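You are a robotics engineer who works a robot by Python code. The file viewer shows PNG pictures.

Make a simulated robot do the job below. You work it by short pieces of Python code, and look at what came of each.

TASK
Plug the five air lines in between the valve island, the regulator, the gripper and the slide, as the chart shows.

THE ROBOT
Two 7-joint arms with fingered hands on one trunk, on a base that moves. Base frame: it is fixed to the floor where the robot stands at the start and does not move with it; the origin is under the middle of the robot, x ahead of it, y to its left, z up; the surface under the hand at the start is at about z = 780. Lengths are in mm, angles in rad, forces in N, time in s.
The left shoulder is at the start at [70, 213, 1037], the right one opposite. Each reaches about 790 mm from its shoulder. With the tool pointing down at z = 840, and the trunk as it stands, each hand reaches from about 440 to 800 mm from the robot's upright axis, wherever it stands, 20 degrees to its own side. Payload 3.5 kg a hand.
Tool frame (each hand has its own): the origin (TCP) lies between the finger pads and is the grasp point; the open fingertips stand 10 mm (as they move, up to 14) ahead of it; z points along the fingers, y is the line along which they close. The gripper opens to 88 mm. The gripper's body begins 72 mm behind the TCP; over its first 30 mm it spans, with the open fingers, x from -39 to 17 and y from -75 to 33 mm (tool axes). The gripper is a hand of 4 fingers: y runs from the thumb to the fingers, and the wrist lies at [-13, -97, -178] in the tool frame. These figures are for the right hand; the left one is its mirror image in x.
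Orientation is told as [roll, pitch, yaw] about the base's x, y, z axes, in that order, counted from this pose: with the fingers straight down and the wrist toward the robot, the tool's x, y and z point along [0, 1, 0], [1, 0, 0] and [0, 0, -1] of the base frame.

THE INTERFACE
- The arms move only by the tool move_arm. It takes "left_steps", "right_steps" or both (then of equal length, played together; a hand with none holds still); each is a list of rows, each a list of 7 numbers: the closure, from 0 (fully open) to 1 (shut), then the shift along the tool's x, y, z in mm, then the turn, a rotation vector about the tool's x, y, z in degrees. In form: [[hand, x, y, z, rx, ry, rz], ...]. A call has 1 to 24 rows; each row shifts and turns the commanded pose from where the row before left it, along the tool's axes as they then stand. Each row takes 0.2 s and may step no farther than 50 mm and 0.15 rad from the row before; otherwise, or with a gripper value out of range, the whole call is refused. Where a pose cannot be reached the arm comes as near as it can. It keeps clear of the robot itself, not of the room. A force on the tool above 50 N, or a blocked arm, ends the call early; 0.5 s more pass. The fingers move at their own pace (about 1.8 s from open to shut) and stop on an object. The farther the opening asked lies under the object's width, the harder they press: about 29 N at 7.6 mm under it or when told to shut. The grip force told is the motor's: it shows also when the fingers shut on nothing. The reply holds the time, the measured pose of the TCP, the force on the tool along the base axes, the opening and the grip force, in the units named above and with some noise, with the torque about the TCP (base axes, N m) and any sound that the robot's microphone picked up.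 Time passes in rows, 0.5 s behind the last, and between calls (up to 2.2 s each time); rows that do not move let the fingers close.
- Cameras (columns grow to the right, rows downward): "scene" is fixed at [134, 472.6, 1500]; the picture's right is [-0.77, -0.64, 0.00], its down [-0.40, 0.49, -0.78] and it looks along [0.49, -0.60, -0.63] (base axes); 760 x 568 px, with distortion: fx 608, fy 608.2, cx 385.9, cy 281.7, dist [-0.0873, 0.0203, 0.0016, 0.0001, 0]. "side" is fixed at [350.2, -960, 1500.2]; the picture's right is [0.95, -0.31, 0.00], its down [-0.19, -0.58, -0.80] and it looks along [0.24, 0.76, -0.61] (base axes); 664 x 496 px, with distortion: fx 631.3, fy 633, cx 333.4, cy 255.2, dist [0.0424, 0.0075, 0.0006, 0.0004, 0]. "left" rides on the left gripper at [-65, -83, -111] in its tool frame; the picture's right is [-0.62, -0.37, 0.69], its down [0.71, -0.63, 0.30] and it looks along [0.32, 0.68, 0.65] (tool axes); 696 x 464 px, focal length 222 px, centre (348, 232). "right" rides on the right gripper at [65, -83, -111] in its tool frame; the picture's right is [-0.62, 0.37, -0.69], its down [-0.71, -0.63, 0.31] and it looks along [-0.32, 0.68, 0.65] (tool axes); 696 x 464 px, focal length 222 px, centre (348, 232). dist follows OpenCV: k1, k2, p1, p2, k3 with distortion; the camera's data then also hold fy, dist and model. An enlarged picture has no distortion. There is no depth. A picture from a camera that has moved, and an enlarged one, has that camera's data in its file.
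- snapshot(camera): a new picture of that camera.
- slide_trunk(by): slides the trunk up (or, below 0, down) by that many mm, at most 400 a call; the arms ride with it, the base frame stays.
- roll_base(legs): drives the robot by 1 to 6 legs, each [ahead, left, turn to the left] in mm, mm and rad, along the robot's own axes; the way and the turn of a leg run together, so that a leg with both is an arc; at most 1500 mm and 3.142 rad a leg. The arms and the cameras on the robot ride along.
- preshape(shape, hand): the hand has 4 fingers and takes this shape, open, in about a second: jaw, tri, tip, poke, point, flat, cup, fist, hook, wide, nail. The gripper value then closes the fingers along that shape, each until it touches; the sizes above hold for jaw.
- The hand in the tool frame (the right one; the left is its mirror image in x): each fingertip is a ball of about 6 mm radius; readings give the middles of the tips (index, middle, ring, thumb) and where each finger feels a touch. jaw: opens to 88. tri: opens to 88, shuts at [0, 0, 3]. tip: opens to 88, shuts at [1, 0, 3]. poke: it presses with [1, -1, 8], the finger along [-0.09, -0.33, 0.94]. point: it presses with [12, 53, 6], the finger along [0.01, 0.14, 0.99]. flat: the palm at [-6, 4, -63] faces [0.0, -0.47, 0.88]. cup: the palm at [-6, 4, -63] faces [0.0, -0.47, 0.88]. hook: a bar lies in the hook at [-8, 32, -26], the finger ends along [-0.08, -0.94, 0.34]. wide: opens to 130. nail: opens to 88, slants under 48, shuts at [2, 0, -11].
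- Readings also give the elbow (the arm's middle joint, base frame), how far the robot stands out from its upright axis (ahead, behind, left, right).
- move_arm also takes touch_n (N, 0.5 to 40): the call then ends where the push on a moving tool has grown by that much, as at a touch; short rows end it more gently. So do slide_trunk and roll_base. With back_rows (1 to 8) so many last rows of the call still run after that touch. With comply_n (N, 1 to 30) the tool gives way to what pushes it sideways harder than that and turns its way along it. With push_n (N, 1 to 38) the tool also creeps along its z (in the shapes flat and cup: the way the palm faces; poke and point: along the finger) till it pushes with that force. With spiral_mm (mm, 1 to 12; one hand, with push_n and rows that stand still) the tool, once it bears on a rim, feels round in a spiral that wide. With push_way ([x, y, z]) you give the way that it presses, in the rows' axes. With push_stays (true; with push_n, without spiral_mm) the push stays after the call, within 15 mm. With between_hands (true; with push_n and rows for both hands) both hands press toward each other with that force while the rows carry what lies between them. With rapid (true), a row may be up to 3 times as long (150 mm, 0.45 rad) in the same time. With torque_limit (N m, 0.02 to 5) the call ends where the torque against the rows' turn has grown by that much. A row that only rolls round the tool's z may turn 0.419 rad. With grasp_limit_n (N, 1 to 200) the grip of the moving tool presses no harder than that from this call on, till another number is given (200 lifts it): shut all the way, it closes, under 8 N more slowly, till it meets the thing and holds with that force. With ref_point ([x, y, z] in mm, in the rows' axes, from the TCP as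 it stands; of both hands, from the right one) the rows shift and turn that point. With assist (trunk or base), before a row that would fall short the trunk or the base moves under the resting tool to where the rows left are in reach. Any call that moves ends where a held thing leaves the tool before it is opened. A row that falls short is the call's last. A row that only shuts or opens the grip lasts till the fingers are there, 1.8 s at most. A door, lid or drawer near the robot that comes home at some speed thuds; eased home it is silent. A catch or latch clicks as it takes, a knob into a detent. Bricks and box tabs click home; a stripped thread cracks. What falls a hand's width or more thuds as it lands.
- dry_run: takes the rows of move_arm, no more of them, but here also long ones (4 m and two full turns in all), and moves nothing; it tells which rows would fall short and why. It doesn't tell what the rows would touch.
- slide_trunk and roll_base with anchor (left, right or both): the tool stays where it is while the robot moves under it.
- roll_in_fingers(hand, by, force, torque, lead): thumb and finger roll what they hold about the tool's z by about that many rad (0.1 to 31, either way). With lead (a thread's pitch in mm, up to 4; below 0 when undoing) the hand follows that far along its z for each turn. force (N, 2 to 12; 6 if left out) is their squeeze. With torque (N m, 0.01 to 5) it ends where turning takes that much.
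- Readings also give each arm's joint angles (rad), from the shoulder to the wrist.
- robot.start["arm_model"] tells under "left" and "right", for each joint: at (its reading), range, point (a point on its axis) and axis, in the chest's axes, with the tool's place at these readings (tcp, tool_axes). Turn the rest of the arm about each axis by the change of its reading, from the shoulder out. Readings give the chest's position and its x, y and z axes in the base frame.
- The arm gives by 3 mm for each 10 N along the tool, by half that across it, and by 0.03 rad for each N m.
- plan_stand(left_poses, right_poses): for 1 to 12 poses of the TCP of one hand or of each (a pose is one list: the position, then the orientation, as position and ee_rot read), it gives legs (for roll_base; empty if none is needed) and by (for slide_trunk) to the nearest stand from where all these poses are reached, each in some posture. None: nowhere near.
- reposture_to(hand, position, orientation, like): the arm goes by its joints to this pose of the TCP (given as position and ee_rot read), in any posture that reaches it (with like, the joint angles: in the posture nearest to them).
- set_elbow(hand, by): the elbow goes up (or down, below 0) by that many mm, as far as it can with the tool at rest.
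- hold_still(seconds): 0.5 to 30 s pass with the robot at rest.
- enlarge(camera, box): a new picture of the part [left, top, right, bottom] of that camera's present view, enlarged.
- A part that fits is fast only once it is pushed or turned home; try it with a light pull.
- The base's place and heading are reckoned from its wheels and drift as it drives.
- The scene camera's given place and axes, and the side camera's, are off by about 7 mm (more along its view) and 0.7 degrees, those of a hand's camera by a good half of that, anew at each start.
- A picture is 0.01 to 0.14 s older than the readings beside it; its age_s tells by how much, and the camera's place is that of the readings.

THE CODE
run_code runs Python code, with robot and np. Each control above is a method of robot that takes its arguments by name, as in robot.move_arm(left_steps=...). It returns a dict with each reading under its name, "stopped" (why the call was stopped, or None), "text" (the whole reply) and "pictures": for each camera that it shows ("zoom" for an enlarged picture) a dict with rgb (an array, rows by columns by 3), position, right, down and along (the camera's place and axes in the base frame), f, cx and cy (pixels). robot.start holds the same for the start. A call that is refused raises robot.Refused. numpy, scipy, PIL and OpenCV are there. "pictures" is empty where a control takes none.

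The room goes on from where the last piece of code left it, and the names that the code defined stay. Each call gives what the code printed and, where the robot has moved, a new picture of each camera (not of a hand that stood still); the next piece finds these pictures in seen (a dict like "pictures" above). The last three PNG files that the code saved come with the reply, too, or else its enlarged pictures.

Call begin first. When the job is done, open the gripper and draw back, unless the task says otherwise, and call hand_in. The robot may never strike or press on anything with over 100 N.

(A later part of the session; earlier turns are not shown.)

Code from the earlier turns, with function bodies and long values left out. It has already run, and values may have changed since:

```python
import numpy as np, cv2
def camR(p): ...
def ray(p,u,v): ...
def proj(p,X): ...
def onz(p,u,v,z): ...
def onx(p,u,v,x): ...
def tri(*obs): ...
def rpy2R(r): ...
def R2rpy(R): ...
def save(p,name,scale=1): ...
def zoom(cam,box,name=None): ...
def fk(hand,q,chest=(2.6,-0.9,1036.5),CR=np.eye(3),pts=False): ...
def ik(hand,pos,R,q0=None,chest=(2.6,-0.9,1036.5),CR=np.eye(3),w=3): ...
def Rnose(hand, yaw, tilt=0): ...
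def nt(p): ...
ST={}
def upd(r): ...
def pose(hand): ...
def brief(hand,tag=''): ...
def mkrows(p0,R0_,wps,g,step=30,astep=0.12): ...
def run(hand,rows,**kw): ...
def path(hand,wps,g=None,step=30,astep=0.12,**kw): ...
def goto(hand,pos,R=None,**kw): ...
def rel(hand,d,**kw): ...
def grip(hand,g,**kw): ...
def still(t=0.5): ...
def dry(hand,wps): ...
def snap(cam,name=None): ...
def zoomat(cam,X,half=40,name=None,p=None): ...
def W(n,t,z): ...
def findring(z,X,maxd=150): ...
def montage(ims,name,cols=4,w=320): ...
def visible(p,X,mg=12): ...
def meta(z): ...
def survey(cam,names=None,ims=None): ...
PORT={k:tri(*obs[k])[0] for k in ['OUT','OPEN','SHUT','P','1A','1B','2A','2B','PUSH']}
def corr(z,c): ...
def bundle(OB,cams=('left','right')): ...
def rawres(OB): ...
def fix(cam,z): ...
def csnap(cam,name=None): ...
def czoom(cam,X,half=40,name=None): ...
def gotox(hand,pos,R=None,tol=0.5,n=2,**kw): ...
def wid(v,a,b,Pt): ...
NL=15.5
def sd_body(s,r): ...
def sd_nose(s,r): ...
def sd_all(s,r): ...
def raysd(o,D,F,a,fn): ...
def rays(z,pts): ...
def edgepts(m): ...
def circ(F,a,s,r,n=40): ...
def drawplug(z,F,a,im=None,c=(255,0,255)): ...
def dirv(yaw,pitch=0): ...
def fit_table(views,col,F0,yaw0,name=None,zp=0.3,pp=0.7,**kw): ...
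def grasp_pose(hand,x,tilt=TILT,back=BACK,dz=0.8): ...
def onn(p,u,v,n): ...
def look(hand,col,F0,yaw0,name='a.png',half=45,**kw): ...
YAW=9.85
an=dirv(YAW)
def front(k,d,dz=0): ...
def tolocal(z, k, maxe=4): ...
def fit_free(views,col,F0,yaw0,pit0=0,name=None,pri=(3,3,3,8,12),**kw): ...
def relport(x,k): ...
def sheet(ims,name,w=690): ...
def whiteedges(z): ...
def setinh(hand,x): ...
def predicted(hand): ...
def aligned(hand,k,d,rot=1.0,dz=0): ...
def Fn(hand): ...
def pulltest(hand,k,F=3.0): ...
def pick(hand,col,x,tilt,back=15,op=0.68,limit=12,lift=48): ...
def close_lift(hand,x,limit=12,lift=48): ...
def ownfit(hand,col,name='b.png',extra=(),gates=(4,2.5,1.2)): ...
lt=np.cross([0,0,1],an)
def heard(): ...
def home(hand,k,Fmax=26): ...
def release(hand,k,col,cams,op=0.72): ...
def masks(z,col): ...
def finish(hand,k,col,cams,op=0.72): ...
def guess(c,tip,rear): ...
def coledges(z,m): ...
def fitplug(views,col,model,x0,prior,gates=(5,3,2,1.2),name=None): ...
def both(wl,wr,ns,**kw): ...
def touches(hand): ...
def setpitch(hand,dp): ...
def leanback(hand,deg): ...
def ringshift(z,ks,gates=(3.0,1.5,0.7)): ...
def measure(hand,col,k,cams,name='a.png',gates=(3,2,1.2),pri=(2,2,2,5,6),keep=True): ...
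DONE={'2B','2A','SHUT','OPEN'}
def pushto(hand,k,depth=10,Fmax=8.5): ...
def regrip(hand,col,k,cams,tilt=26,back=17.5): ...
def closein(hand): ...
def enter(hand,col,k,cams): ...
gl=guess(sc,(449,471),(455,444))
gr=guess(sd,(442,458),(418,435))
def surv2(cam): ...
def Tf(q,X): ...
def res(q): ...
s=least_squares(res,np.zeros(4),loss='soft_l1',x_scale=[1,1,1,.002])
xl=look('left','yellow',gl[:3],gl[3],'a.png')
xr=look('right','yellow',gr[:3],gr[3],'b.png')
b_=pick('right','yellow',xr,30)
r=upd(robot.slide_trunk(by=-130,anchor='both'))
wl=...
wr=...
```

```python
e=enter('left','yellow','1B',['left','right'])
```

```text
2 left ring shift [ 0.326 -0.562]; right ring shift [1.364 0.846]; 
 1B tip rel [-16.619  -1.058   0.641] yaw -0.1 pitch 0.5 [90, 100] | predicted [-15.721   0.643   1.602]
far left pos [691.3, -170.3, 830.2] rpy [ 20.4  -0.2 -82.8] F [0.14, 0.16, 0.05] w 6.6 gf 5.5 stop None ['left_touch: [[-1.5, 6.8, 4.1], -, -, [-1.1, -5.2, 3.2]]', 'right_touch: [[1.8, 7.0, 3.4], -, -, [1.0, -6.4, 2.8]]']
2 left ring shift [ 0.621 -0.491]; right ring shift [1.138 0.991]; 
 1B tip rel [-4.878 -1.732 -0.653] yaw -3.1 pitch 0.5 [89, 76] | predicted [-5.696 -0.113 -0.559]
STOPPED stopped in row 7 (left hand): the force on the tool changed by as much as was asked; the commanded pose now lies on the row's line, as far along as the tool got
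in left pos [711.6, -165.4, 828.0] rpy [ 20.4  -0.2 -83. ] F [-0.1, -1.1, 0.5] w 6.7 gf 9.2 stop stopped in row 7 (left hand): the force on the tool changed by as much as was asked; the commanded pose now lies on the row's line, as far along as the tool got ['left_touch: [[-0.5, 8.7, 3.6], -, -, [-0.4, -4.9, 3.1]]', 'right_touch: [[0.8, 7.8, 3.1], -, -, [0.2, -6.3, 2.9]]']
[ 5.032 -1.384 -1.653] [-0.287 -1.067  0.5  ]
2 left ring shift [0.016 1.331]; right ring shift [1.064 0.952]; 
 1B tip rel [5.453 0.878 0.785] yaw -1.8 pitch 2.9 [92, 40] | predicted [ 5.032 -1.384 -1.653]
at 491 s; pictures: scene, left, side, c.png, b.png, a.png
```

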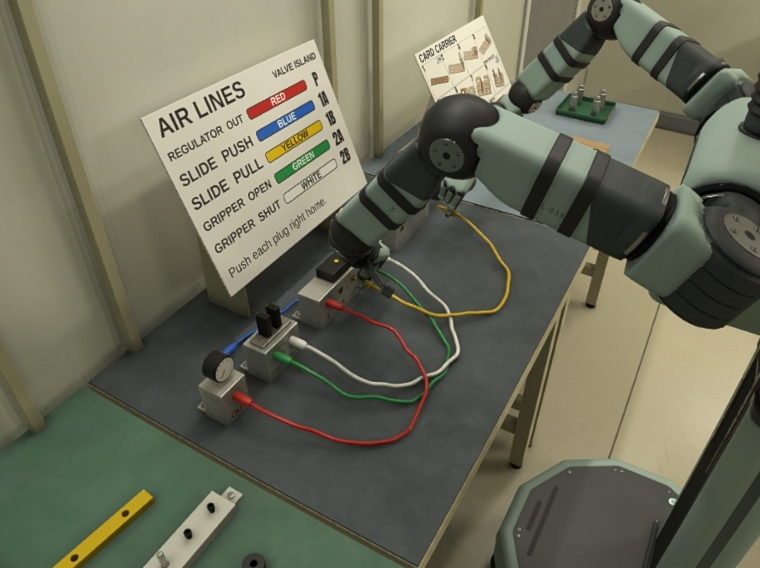

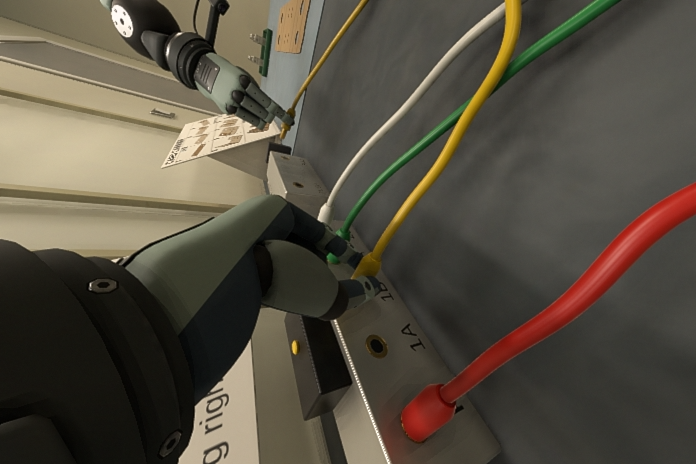

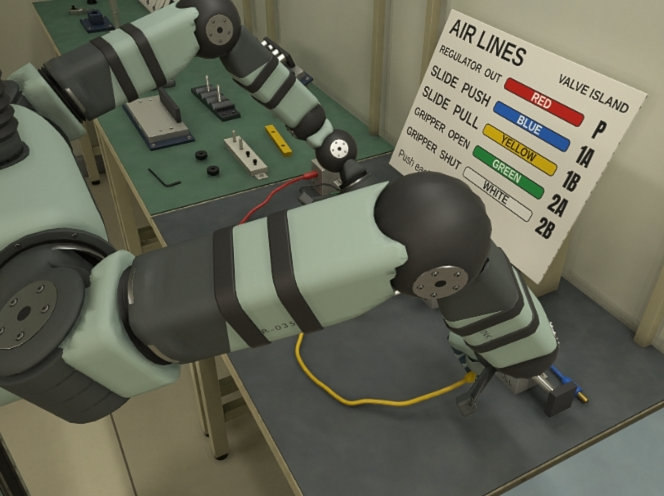

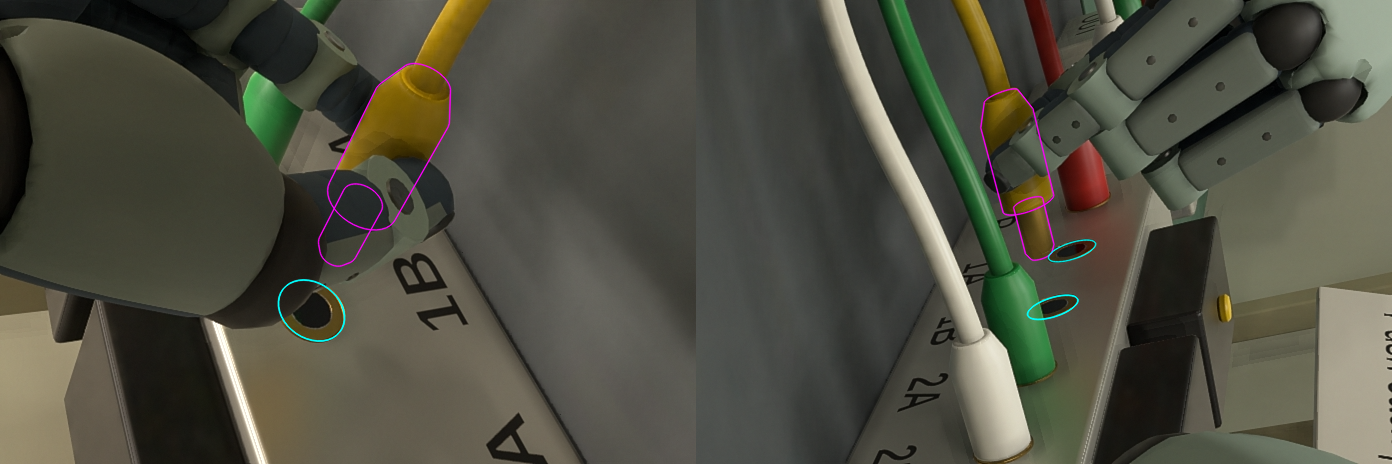

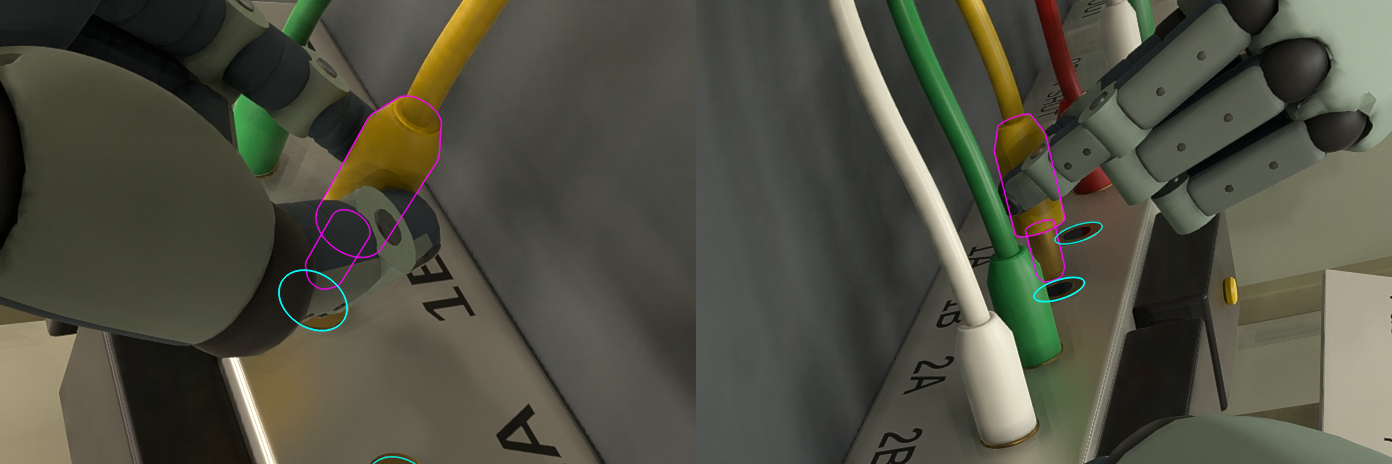

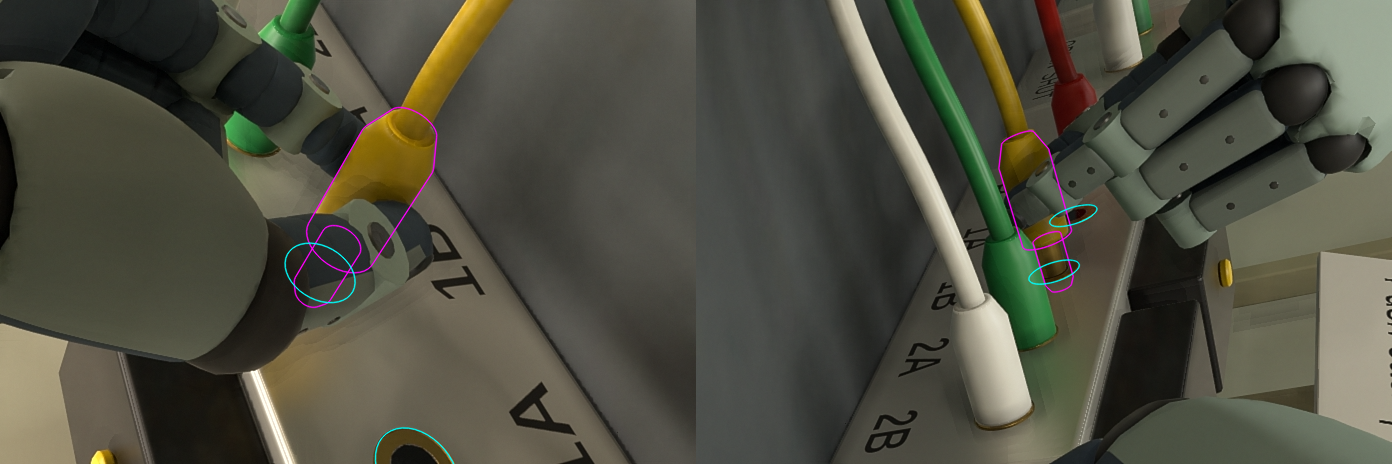

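```python
def regrip(hand,col,k,cams,tilt=26,back=17.5):
    x=measure(hand,col,k,cams,name='b.png'); d=relport(x,k)[0]
    if d<8: print('too shallow'); return False
    rel(hand,-an*float(np.clip(-Fn(hand)[0]*0.25,0,2.5))); grip(hand,0.77)
    R=Rnose(hand,YAW,tilt); G=front(k,NL-d+back)
    goto(hand,G-R@np.array([0,-0.3,3.]),R,step=2,astep=0.03,touch_n=4); still(); brief(hand,'regrip')
    setinh(hand,np.r_[front(k,NL-d),YAW,0]); x=measure(hand,col,k,cams,name='a.png')
    # the own camera alone tells where the plug lies between the fingers
    p,R=pose(hand); z=czoom(hand,G,50); xo,ng=fitplug([z],col,lambda q,i:(x[:3]+q,an),[0,0,0],[1.5,1.5,1.5],gates=(4,2,1.2),name='c.png')
    off=x[:3]+xo-back*an-(p+R@np.array([0,-0.3,3.])); print('offset of plug from pinch (n,t,z)',np.array([off@an,off@lt,off[2]]),ng)
    return off
pushto('left','1B'); off=regrip('left','yellow','1B',['left','right'])
```

```text
[5.576 2.239 1.854] [-2.784 -0.836 -0.2  ] ['[[-1.9, 8.5, 3.1], -, -, [-2.3, -3.3, 1.7]]'] []
   [ 7.2   -0.18   0.353] [-3.576 -1.307 -0.2  ] ['[[-0.5, 10.3, 3.9], -, -, [-2.0, -3.0, 2.3]]'] []
   [8.142 0.57  1.353] [-5.294 -2.43  -0.2  ] ['[[-1.0, 10.1, 4.7], -, -, [-2.9, -3.0, 1.4]]'] []
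   [11.129 -0.317  1.453] [-3.821 -0.961 -0.1  ] ['[[-0.8, 10.6, 4.0], -, -, [-1.7, -2.8, 1.9]]'] []
2 left ring shift [0.589 0.646]; right ring shift None; 
 1B tip rel [7.494 1.478 0.345] yaw 3.9 pitch 0.2 [85, 39] | predicted [11.129 -0.317  1.453]
too shallow
at 495 s; pictures: scene, left, side, b.png
```

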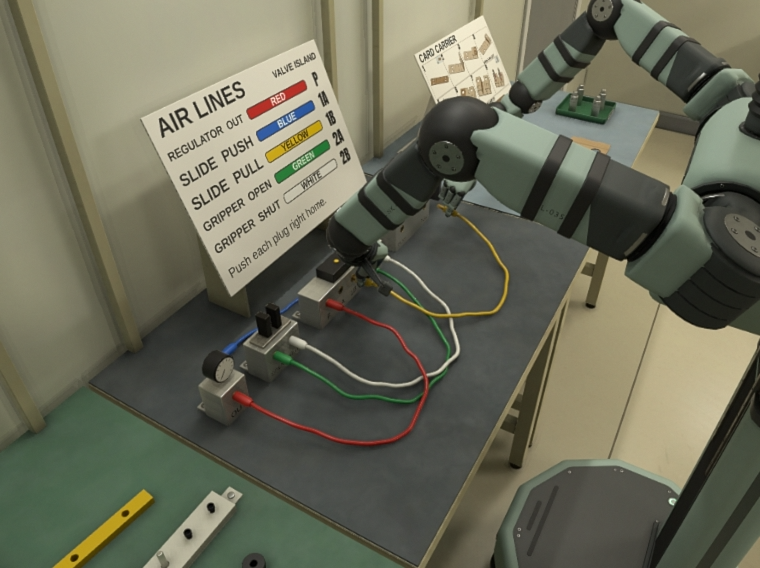

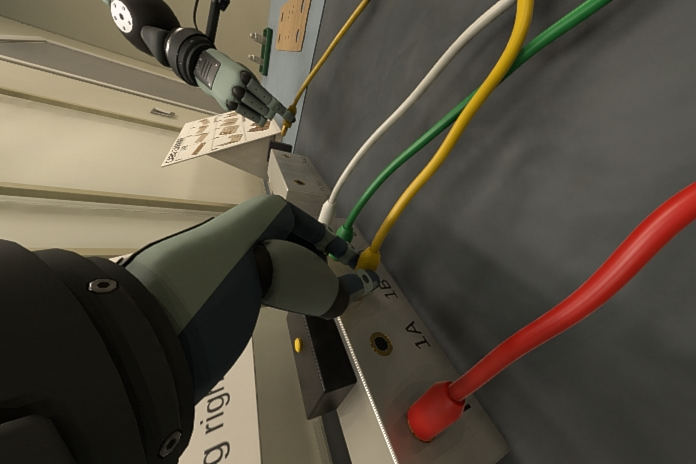

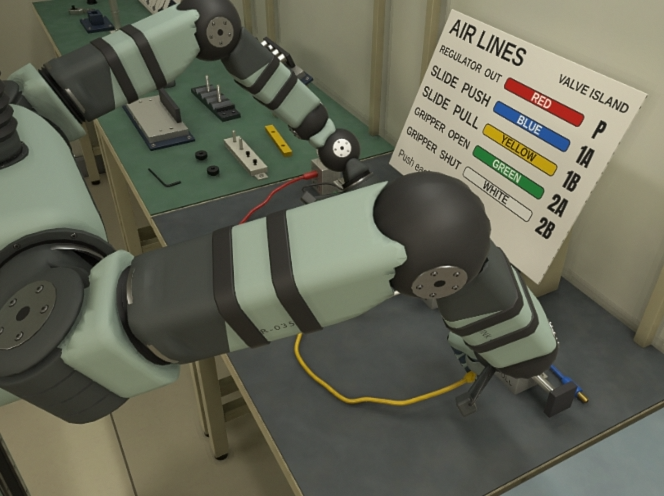

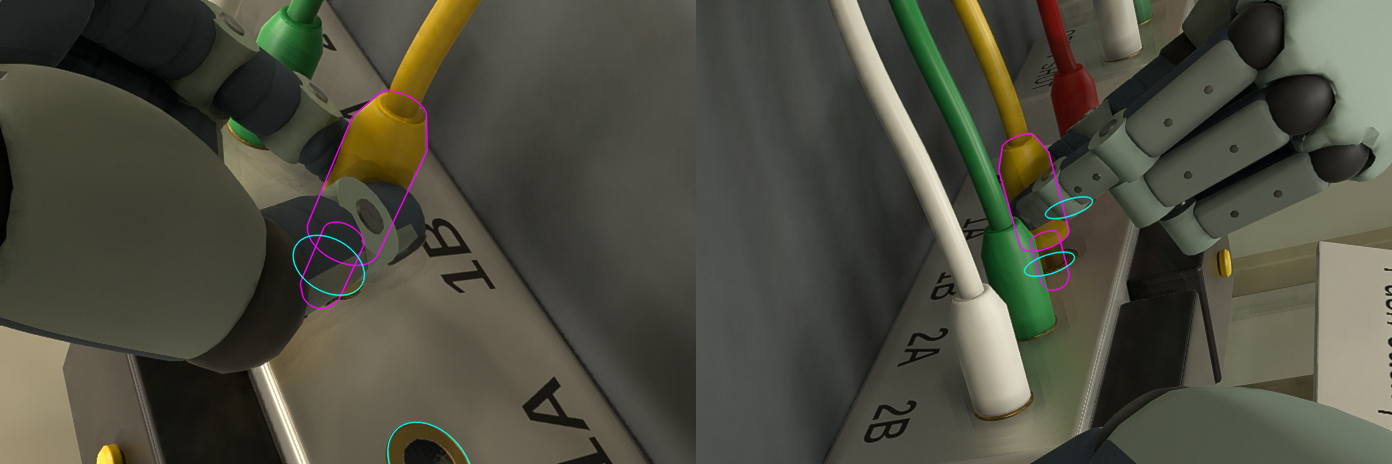

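```python
for i in range(3):
    f=Fn('left'); lat=np.clip(f[1]*0.25,-1,1)*lt+np.clip(f[2]*0.25,-1,1)*np.array([0,0,1])
    rel('left',an*1.6+lat,step=1,touch_n=10); print(relport(predicted('left'),'1B'),Fn('left'),touches('left'),heard())
    if Fn('left')[0]<-7.5: break
off=regrip('left','yellow','1B',['left','right'])
```

```text
[7.52  0.459 0.845] [-3.624  1.34  -0.6  ] ['[[-0.9, 10.2, 3.5], -, -, [-2.1, -3.8, 1.8]]'] []
[8.087 0.825 1.069] [-7.907  0.054  0.3  ] ['[[-1.4, 10.7, 3.7], -, -, [-2.8, -2.9, 2.0]]'] []
2 left ring shift [1.262 1.706]; right ring shift None; 
 1B tip rel [8.524 1.776 0.707] yaw 4.2 pitch 1.0 [86, 39] | predicted [8.087 0.825 1.069]
regrip left pos [711.2, -165.2, 827.2] rpy [ 26.2   0.1 -80.2] F [0.09, -0.22, 0.0] w 21.3 gf 0.0 stop None ['right_touch: [[0.8, 6.3, 3.0], -, -, [0.6, -6.6, 3.0]]']
2 left ring shift [0.158 0.013]; right ring shift [-1.4    0.944]; 
 1B tip rel [ 9.458 -0.325 -0.081] yaw 2.0 pitch 2.1 [114, 24] | predicted [8.524 0.    0.   ]
offset of plug from pinch (n,t,z) [ 0.932 -3.834 -1.349] [138]
at 500 s; pictures: scene, left, side, b.png, a.png, c.png
```

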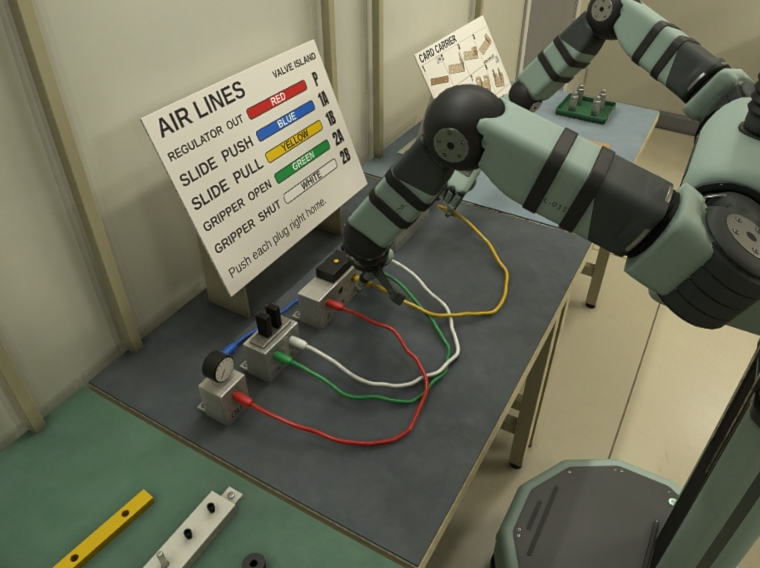

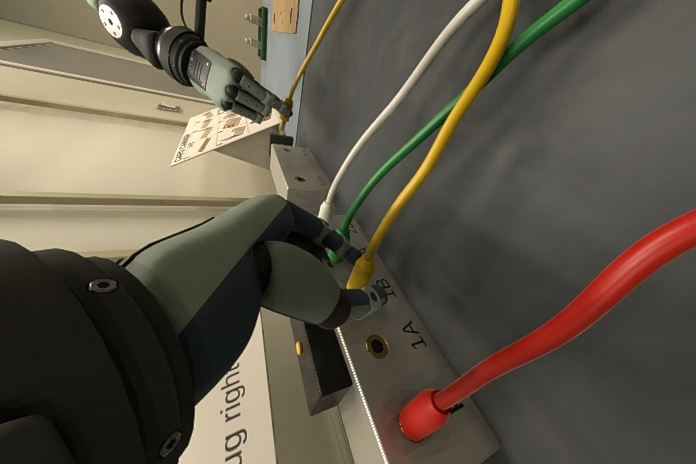

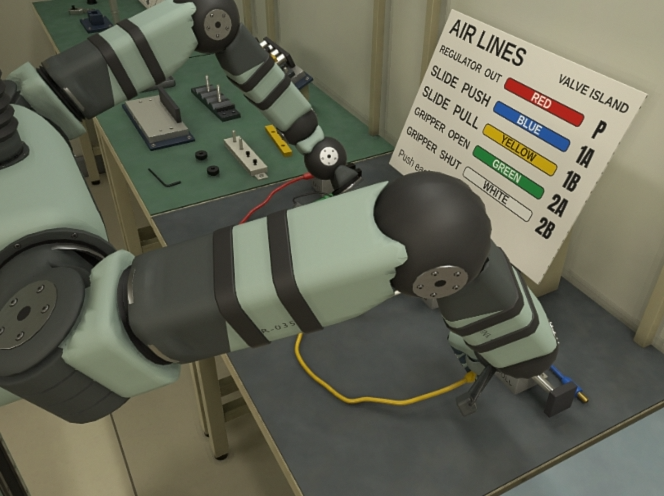

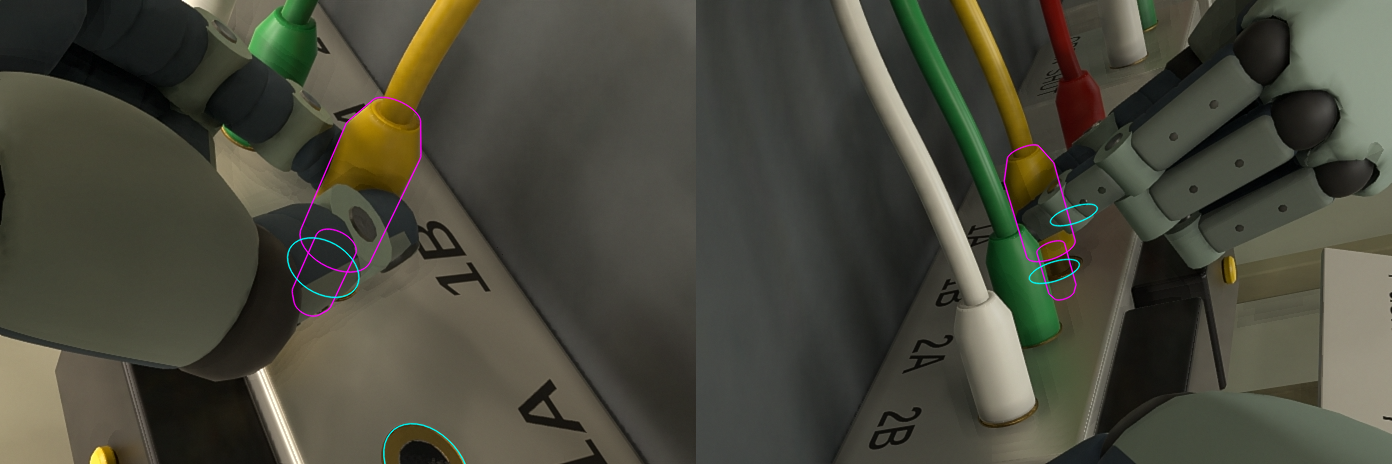

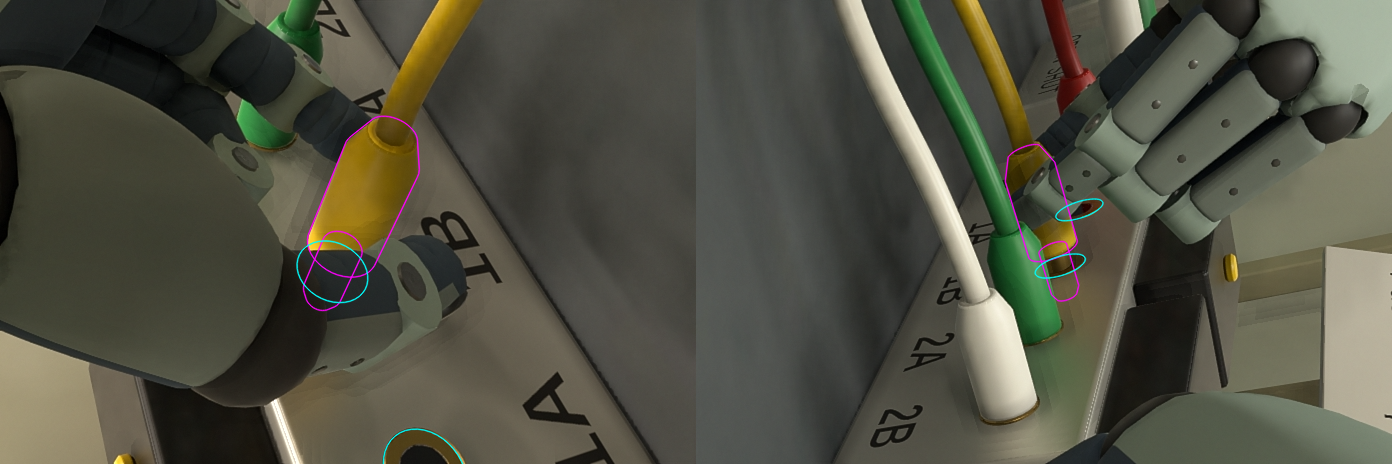

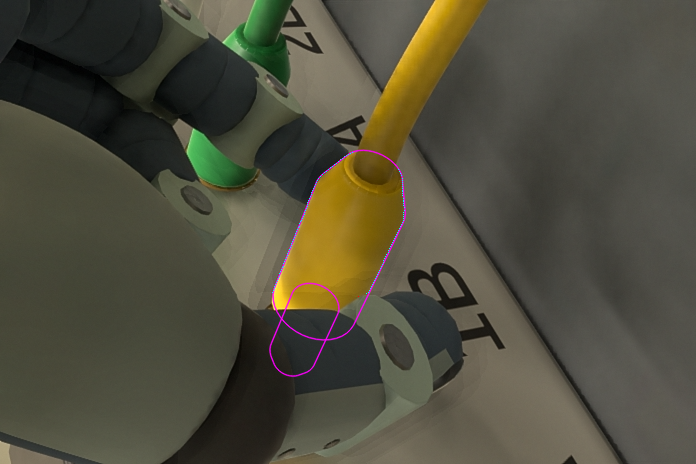

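```python
rel('left',-2.8*lt+np.array([0,0,-1.0])); still()
closein('left'); setinh('left',np.r_[front('1B',6.1),YAW,0])
ok=home('left','1B',Fmax=19); print(ok)
if ok: DONE.add('1B'); finish('left','1B','yellow',['right','left'],op=0.76)
```

```text
[0.203 0.35  0.11 ] ['[[-0.7, 7.5, 3.0], -, -, [0.1, -5.7, 3.3]]'] 9.8
grip 29.2 [1.314 0.553 0.2  ] []
   [10.986 -0.816  2.36 ] [-2.887  0.907 -0.9  ] 28.8 ['[[-0.9, 6.8, 2.8], -, -, [-1.3, -5.5, 2.1]]'] [] 
   [10.692 -0.801 -0.14 ] [-5.03   2.599  1.8  ] 29.2 ['[[-1.0, 7.2, 3.1], -, -, [-0.9, -6.5, 1.9]]'] [] 
   [11.134 -0.647 -0.084] [-8.426  1.159 -0.1  ] 29.0 ['[[-0.8, 7.1, 2.5], -, -, [-0.7, -5.6, 1.9]]'] [] 
   [11.691 -0.093  1.685] [-11.077   0.502   0.8  ] 28.8 ['[[-1.3, 7.3, 2.7], -, -, [-1.4, -5.5, 1.6]]'] [] 
   [12.183 -0.179  1.549] [-12.521   0.956   0.4  ] 29.6 ['[[-0.6, 7.2, 3.5], -, -, [-1.7, -5.9, 2.2]]'] [] 
   [13.599 -1.413 -0.365] [-15.699   0.188   1.3  ] 28.9 ['[[-1.1, 7.7, 3.2], -, -, [-1.8, -5.8, 2.1]]'] [] 
   [13.895 -1.464 -0.565] [-17.049   2.351   2.   ] 28.8 ['[[-0.2, 7.5, 2.5], -, -, [-2.4, -6.0, 2.4]]'] [] 
   [18.215  0.019  1.105] [-12.808  -0.111   0.6  ] 28.5 ['[[-1.3, 6.9, 2.6], -, -, [-1.4, -5.7, 2.3]]'] ['heard: snap'] 
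True
stop [18.705 -0.067  0.935] [-17.679   1.649   1.7  ] []
  pull [-12.73    1.388   1.26 ] [18.25   0.286  0.975] []
  pull [-7.383  0.561  0.13 ] [17.043  1.583  0.483] []
  pull [-2.776  0.553 -0.07 ] [17.114  1.407  2.468] []
  pull [-0.784  0.512  0.08 ] [17.015  1.495  2.539] []
  pull [1.515 0.427 0.23 ] [16.621  1.565  2.441] []
  pull [ 3.538  0.208 -0.42 ] [15.94   0.565  1.739] []
  rest [2.034 0.489 0.01 ]
open left pos [718.1, -167.1, 827.2] rpy [ 26.5   0.1 -79.8] F [0.51, 0.08, -0.03] w 18.8 gf 0.1 stop None ['right_touch: [[1.2, 6.7, 2.7], -, -, [0.6, -6.6, 2.8]]']
clear left pos [690.3, -173.1, 897.9] rpy [ 26.5   0.1 -79.8] F [-0.39, 0.09, -0.14] w 18.6 gf 0.0 stop None ['right_touch: [[1.3, 6.9, 3.0], -, -, [0.4, -5.2, 3.6]]']
at 525 s; pictures: scene, left, side, a.png
```

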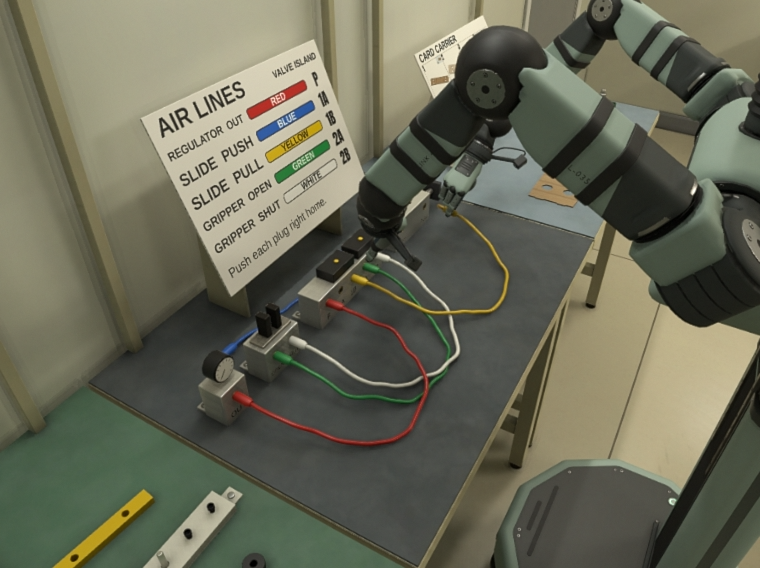

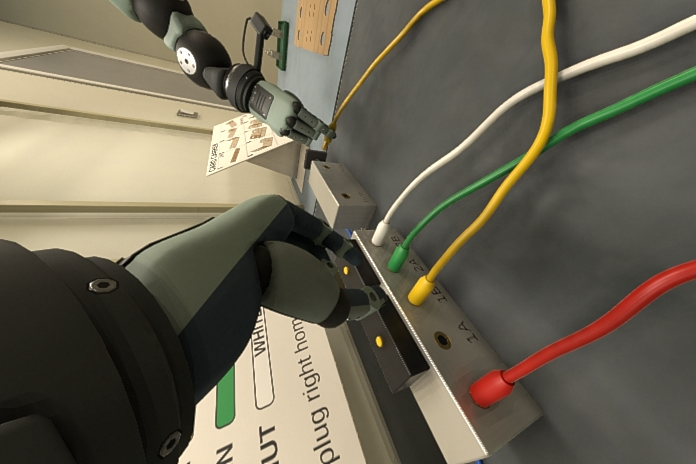

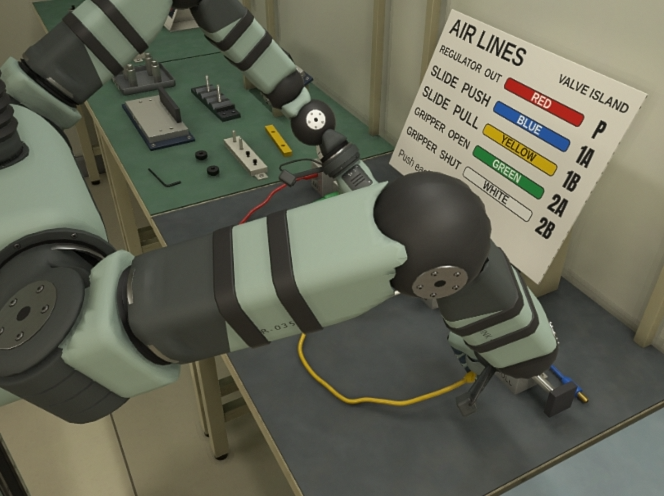

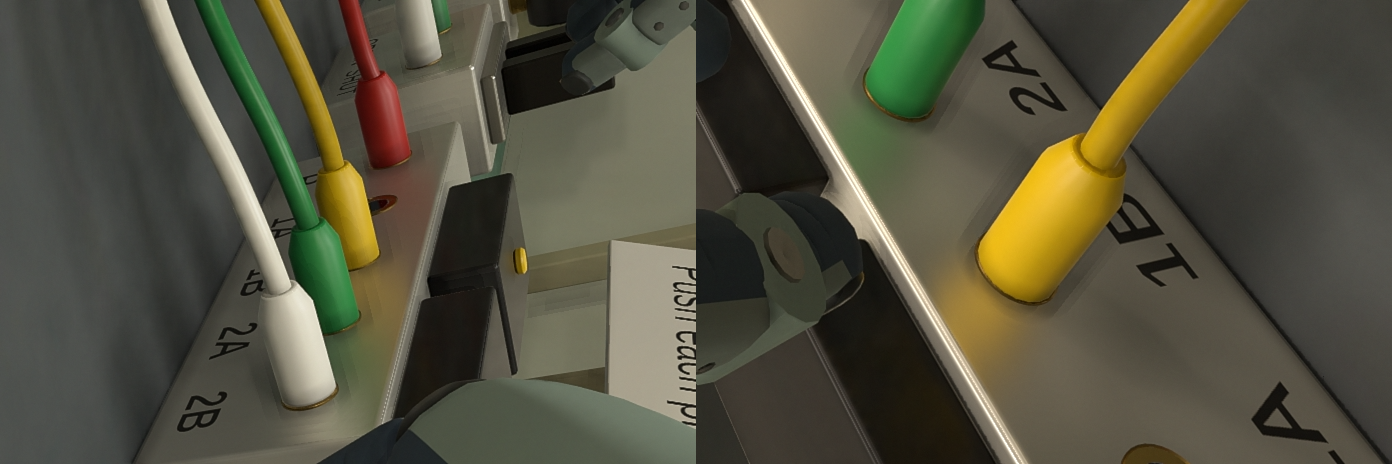

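```python
goto('left',W(615,-365,885),Rnose('left',18,26)); still()
x=measure('right','yellow','PULL',['right','left'],name='c.png',gates=(4,2.5,1.2))
for i in range(2):
    goto('right',*aligned('right','PULL',30),step=5,astep=0.05); still(); x=measure('right','yellow','PULL',['right','left'],name='c.png')
    if abs(x[3]-YAW)<2 and abs(x[4])<2: break
brief('right')
```

```text
1 right ring shift [ 0.176 -0.044]; left ring shift [-0.795 -0.638]; 
 PULL tip rel [-30.733   0.072  12.224] yaw -0.8 pitch 11.7 [97, 103] | predicted [-30.034  -0.053  12.913]
1 right ring shift [ 1.228 -1.395]; left ring shift [-0.821 -0.211]; 
 PULL tip rel [-30.139   0.461   1.126] yaw 0.7 pitch 2.1 [95, 111] | predicted [-30.254  -1.578  -0.379]
1 right ring shift [ 0.777 -0.648]; left ring shift [-0.389 -0.204]; 
 PULL tip rel [-29.543  -0.173   0.05 ] yaw -0.4 pitch 0.3 [99, 105] | predicted [-29.192   1.228  -0.603]
 right pos [727.1, -455.3, 827.8] rpy [-4.1 -0.5 99.7] F [0.29, -0.46, -0.14] w 9.4 gf 5.0 stop None ['right_touch: [[1.0, 6.9, 2.8], -, -, [-0.6, -5.7, 3.3]]']
at 530 s; pictures: scene, right, left, side, c.png
```

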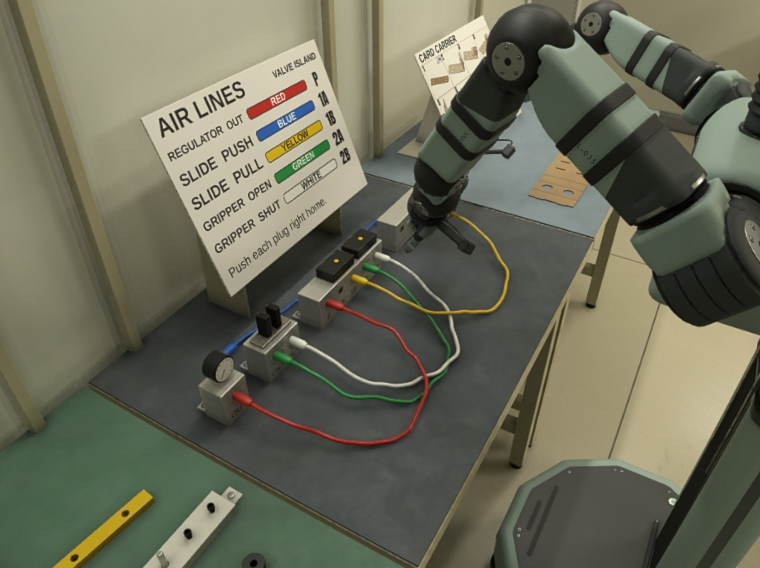

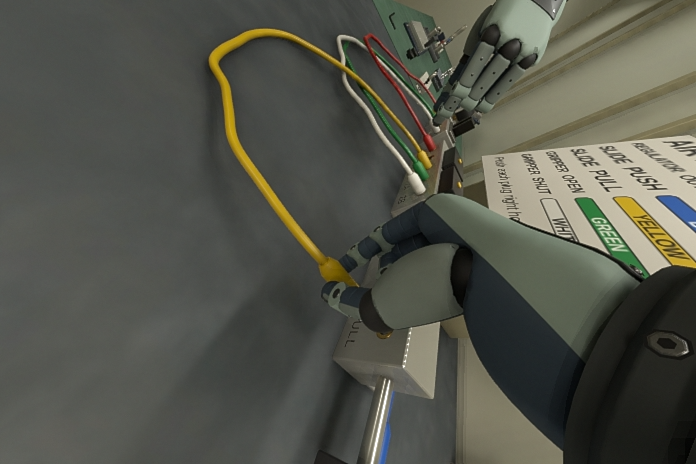

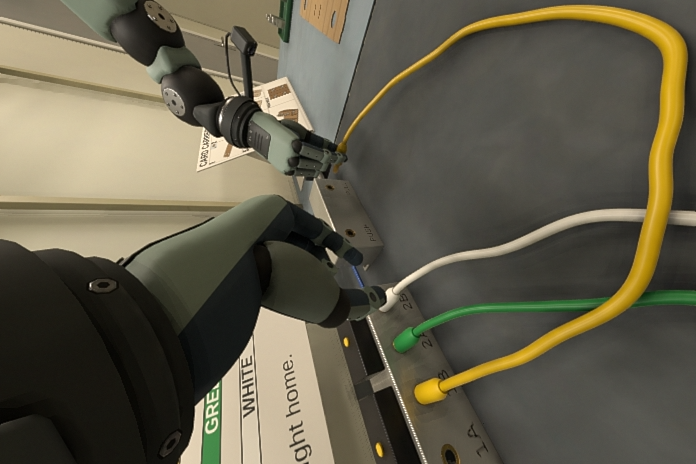

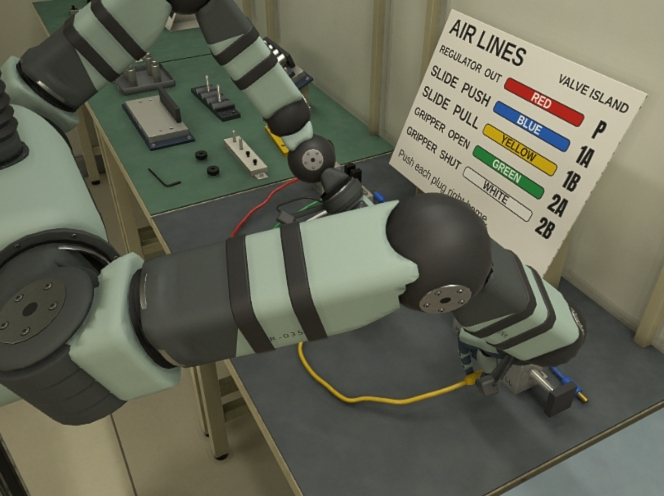

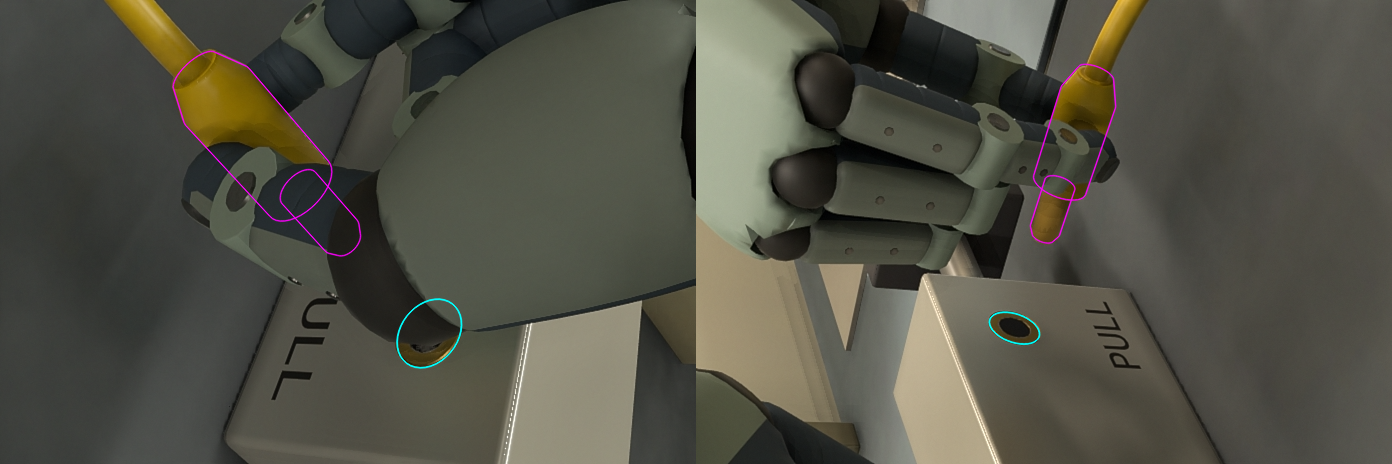

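```python
e=relport(x,'PULL'); rel('right',(-5-e[0])*an-e[1]*lt-np.array([0,0,e[2]]),step=4,touch_n=4); still()
x=measure('right','yellow','PULL',['right','left'],name='b.png'); e=relport(x,'PULL')
rel('right',(-2.5-e[0])*an-np.clip(e[1]*0.4,-0.7,0.7)*lt-np.array([0,0,e[2]]),step=2)
rel('right',an*10,step=1.5,touch_n=3.5); brief('right','in'); print(relport(predicted('right'),'PULL'),Fn('right'))
x=measure('right','yellow','PULL',['right','left'],name='a.png')
```

```text
0 right ring shift None; left ring shift [-0.307 -0.219]; 
 PULL tip rel [-5.49  -0.786 -1.433] yaw -0.8 pitch 0.4 [99, 81] | predicted [-5.046  0.1   -0.65 ]
STOPPED stopped in row 7 (right hand): the force on the tool changed by as much as was asked; the commanded pose now lies on the row's line, as far along as the tool got
in right pos [763.6, -449.4, 828.4] rpy [-4.1 -0.5 99.7] F [0.2, 0.6, -0.4] w 8.4 gf 10.0 stop stopped in row 7 (right hand): the force on the tool changed by as much as was asked; the commanded pose now lies on the row's line, as far along as the tool got ['right_touch: [[1.2, 7.0, 3.6], -, -, [0.9, -5.6, 3.2]]']
[ 6.983 -1.489 -0.133] [ 0.3    0.557 -0.4  ]
0 right ring shift None; left ring shift [-0.307 -0.219]; 
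 PULL tip rel [ 5.284 -0.277 -0.407] yaw 1.8 pitch 0.7 [97, 60] | predicted [ 6.983 -1.489 -0.133]
at 535 s; pictures: scene, right, side, b.png, a.png
```

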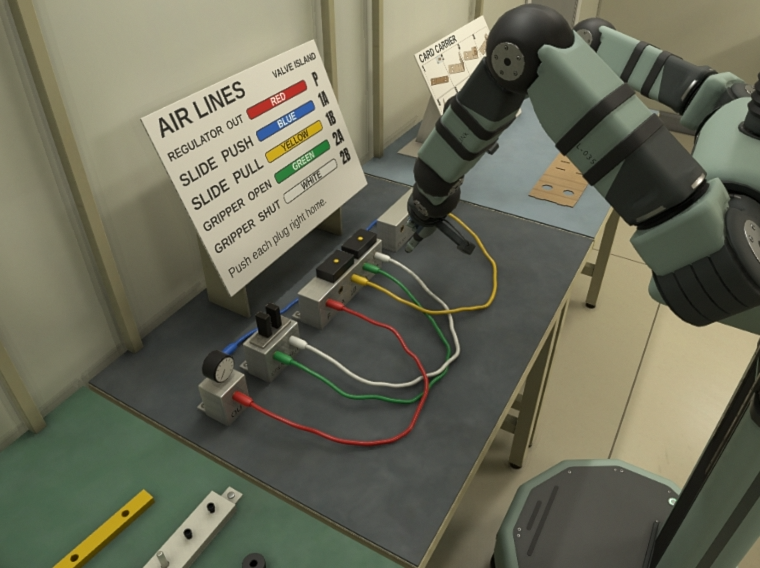

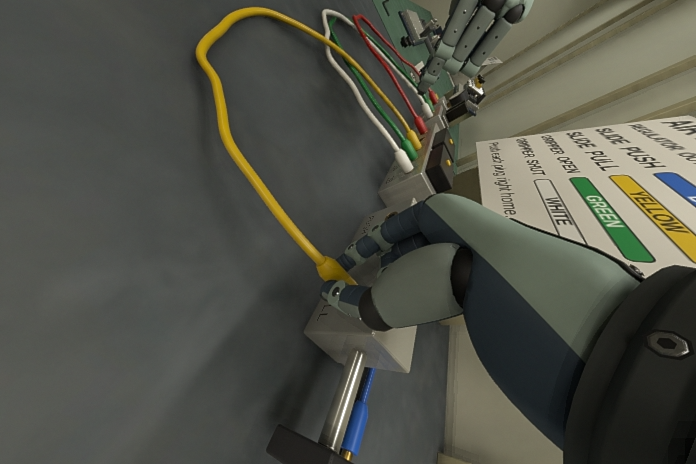

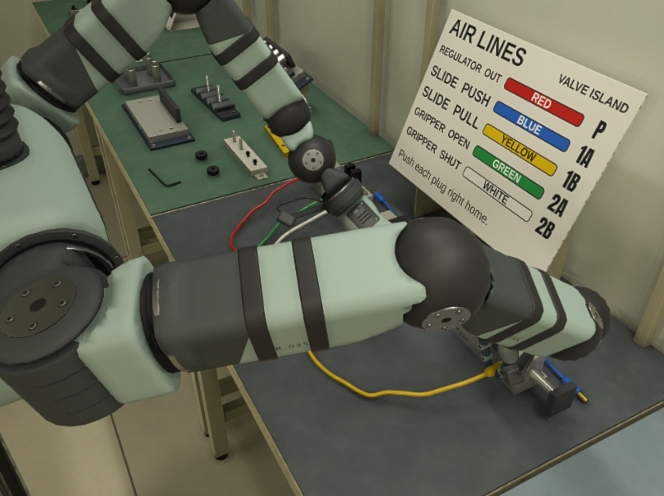

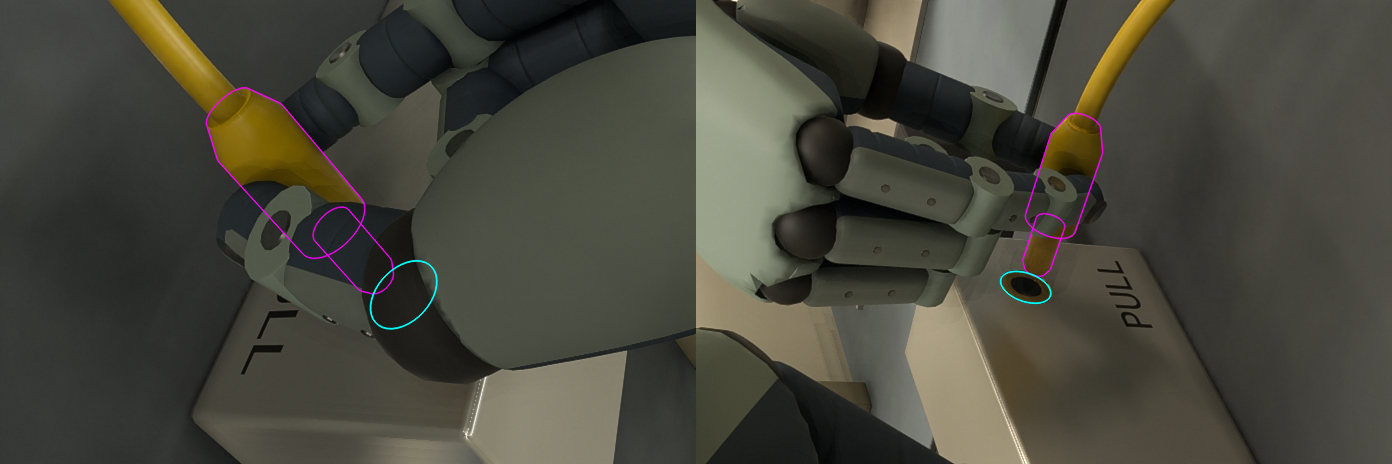

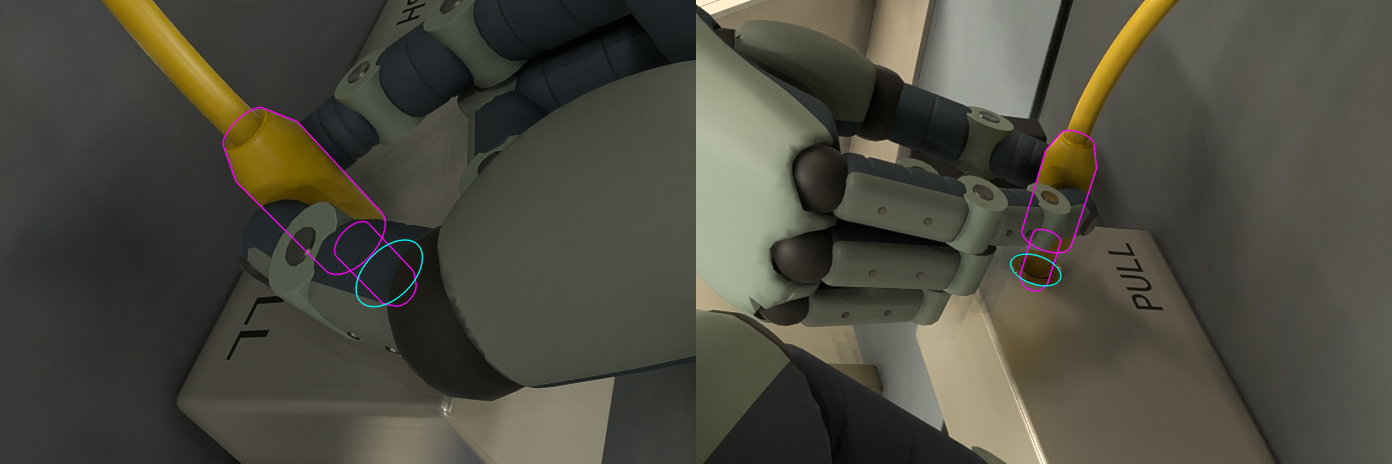

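```python
pushto('right','PULL',depth=11,Fmax=7); off=regrip('right','yellow','PULL',['right','left'],tilt=24)
```

```text
[ 4.066  0.556 -0.118] [-2.472  1.546 -0.8  ] ['[[1.5, 7.4, 2.5], -, -, [1.3, -5.7, 1.9]]'] []
   [ 4.301  1.322 -0.119] [-4.657  1.823 -0.9  ] ['[[0.4, 6.3, 2.9], -, -, [0.2, -6.0, 2.3]]'] []
   [ 6.636  1.323 -0.119] [-3.423  1.914 -1.1  ] ['[[1.0, 7.4, 2.1], -, -, [0.9, -5.9, 2.2]]'] []
   [7.955 1.906 0.181] [-2.694  0.265 -0.8  ] ['[[1.5, 6.2, 3.1], -, -, [2.4, -6.4, 2.3]]'] []
   [ 7.827  2.334 -0.019] [-5.693 -0.636 -0.7  ] ['[[0.5, 7.0, 2.9], -, -, [1.2, -6.7, 1.3]]'] []
   [ 9.287  2.583 -1.848] [-8.751 -0.713  0.6  ] ['[[1.6, 7.2, 2.9], -, -, [2.6, -5.4, 2.0]]'] []
0 right ring shift None; left ring shift None; 
 PULL tip rel [ 8.481 -0.431  0.626] yaw -1.4 pitch 0.3 [91, 46] | predicted [ 9.287  2.583 -1.848]
regrip right pos [761.5, -448.8, 827.9] rpy [-23.9   0.1  99.8] F [0.1, -0.2, -0.18] w 19.3 gf 0.1 stop None []
0 right ring shift None; left ring shift None; 
 PULL tip rel [ 9.88  -0.387  0.322] yaw 0.0 pitch 1.6 [103, 46] | predicted [8.481 0.    0.   ]
offset of plug from pinch (n,t,z) [-0.425 -0.792 -0.6  ] [126]
at 547 s; pictures: scene, right, side, b.png, a.png, c.png
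```

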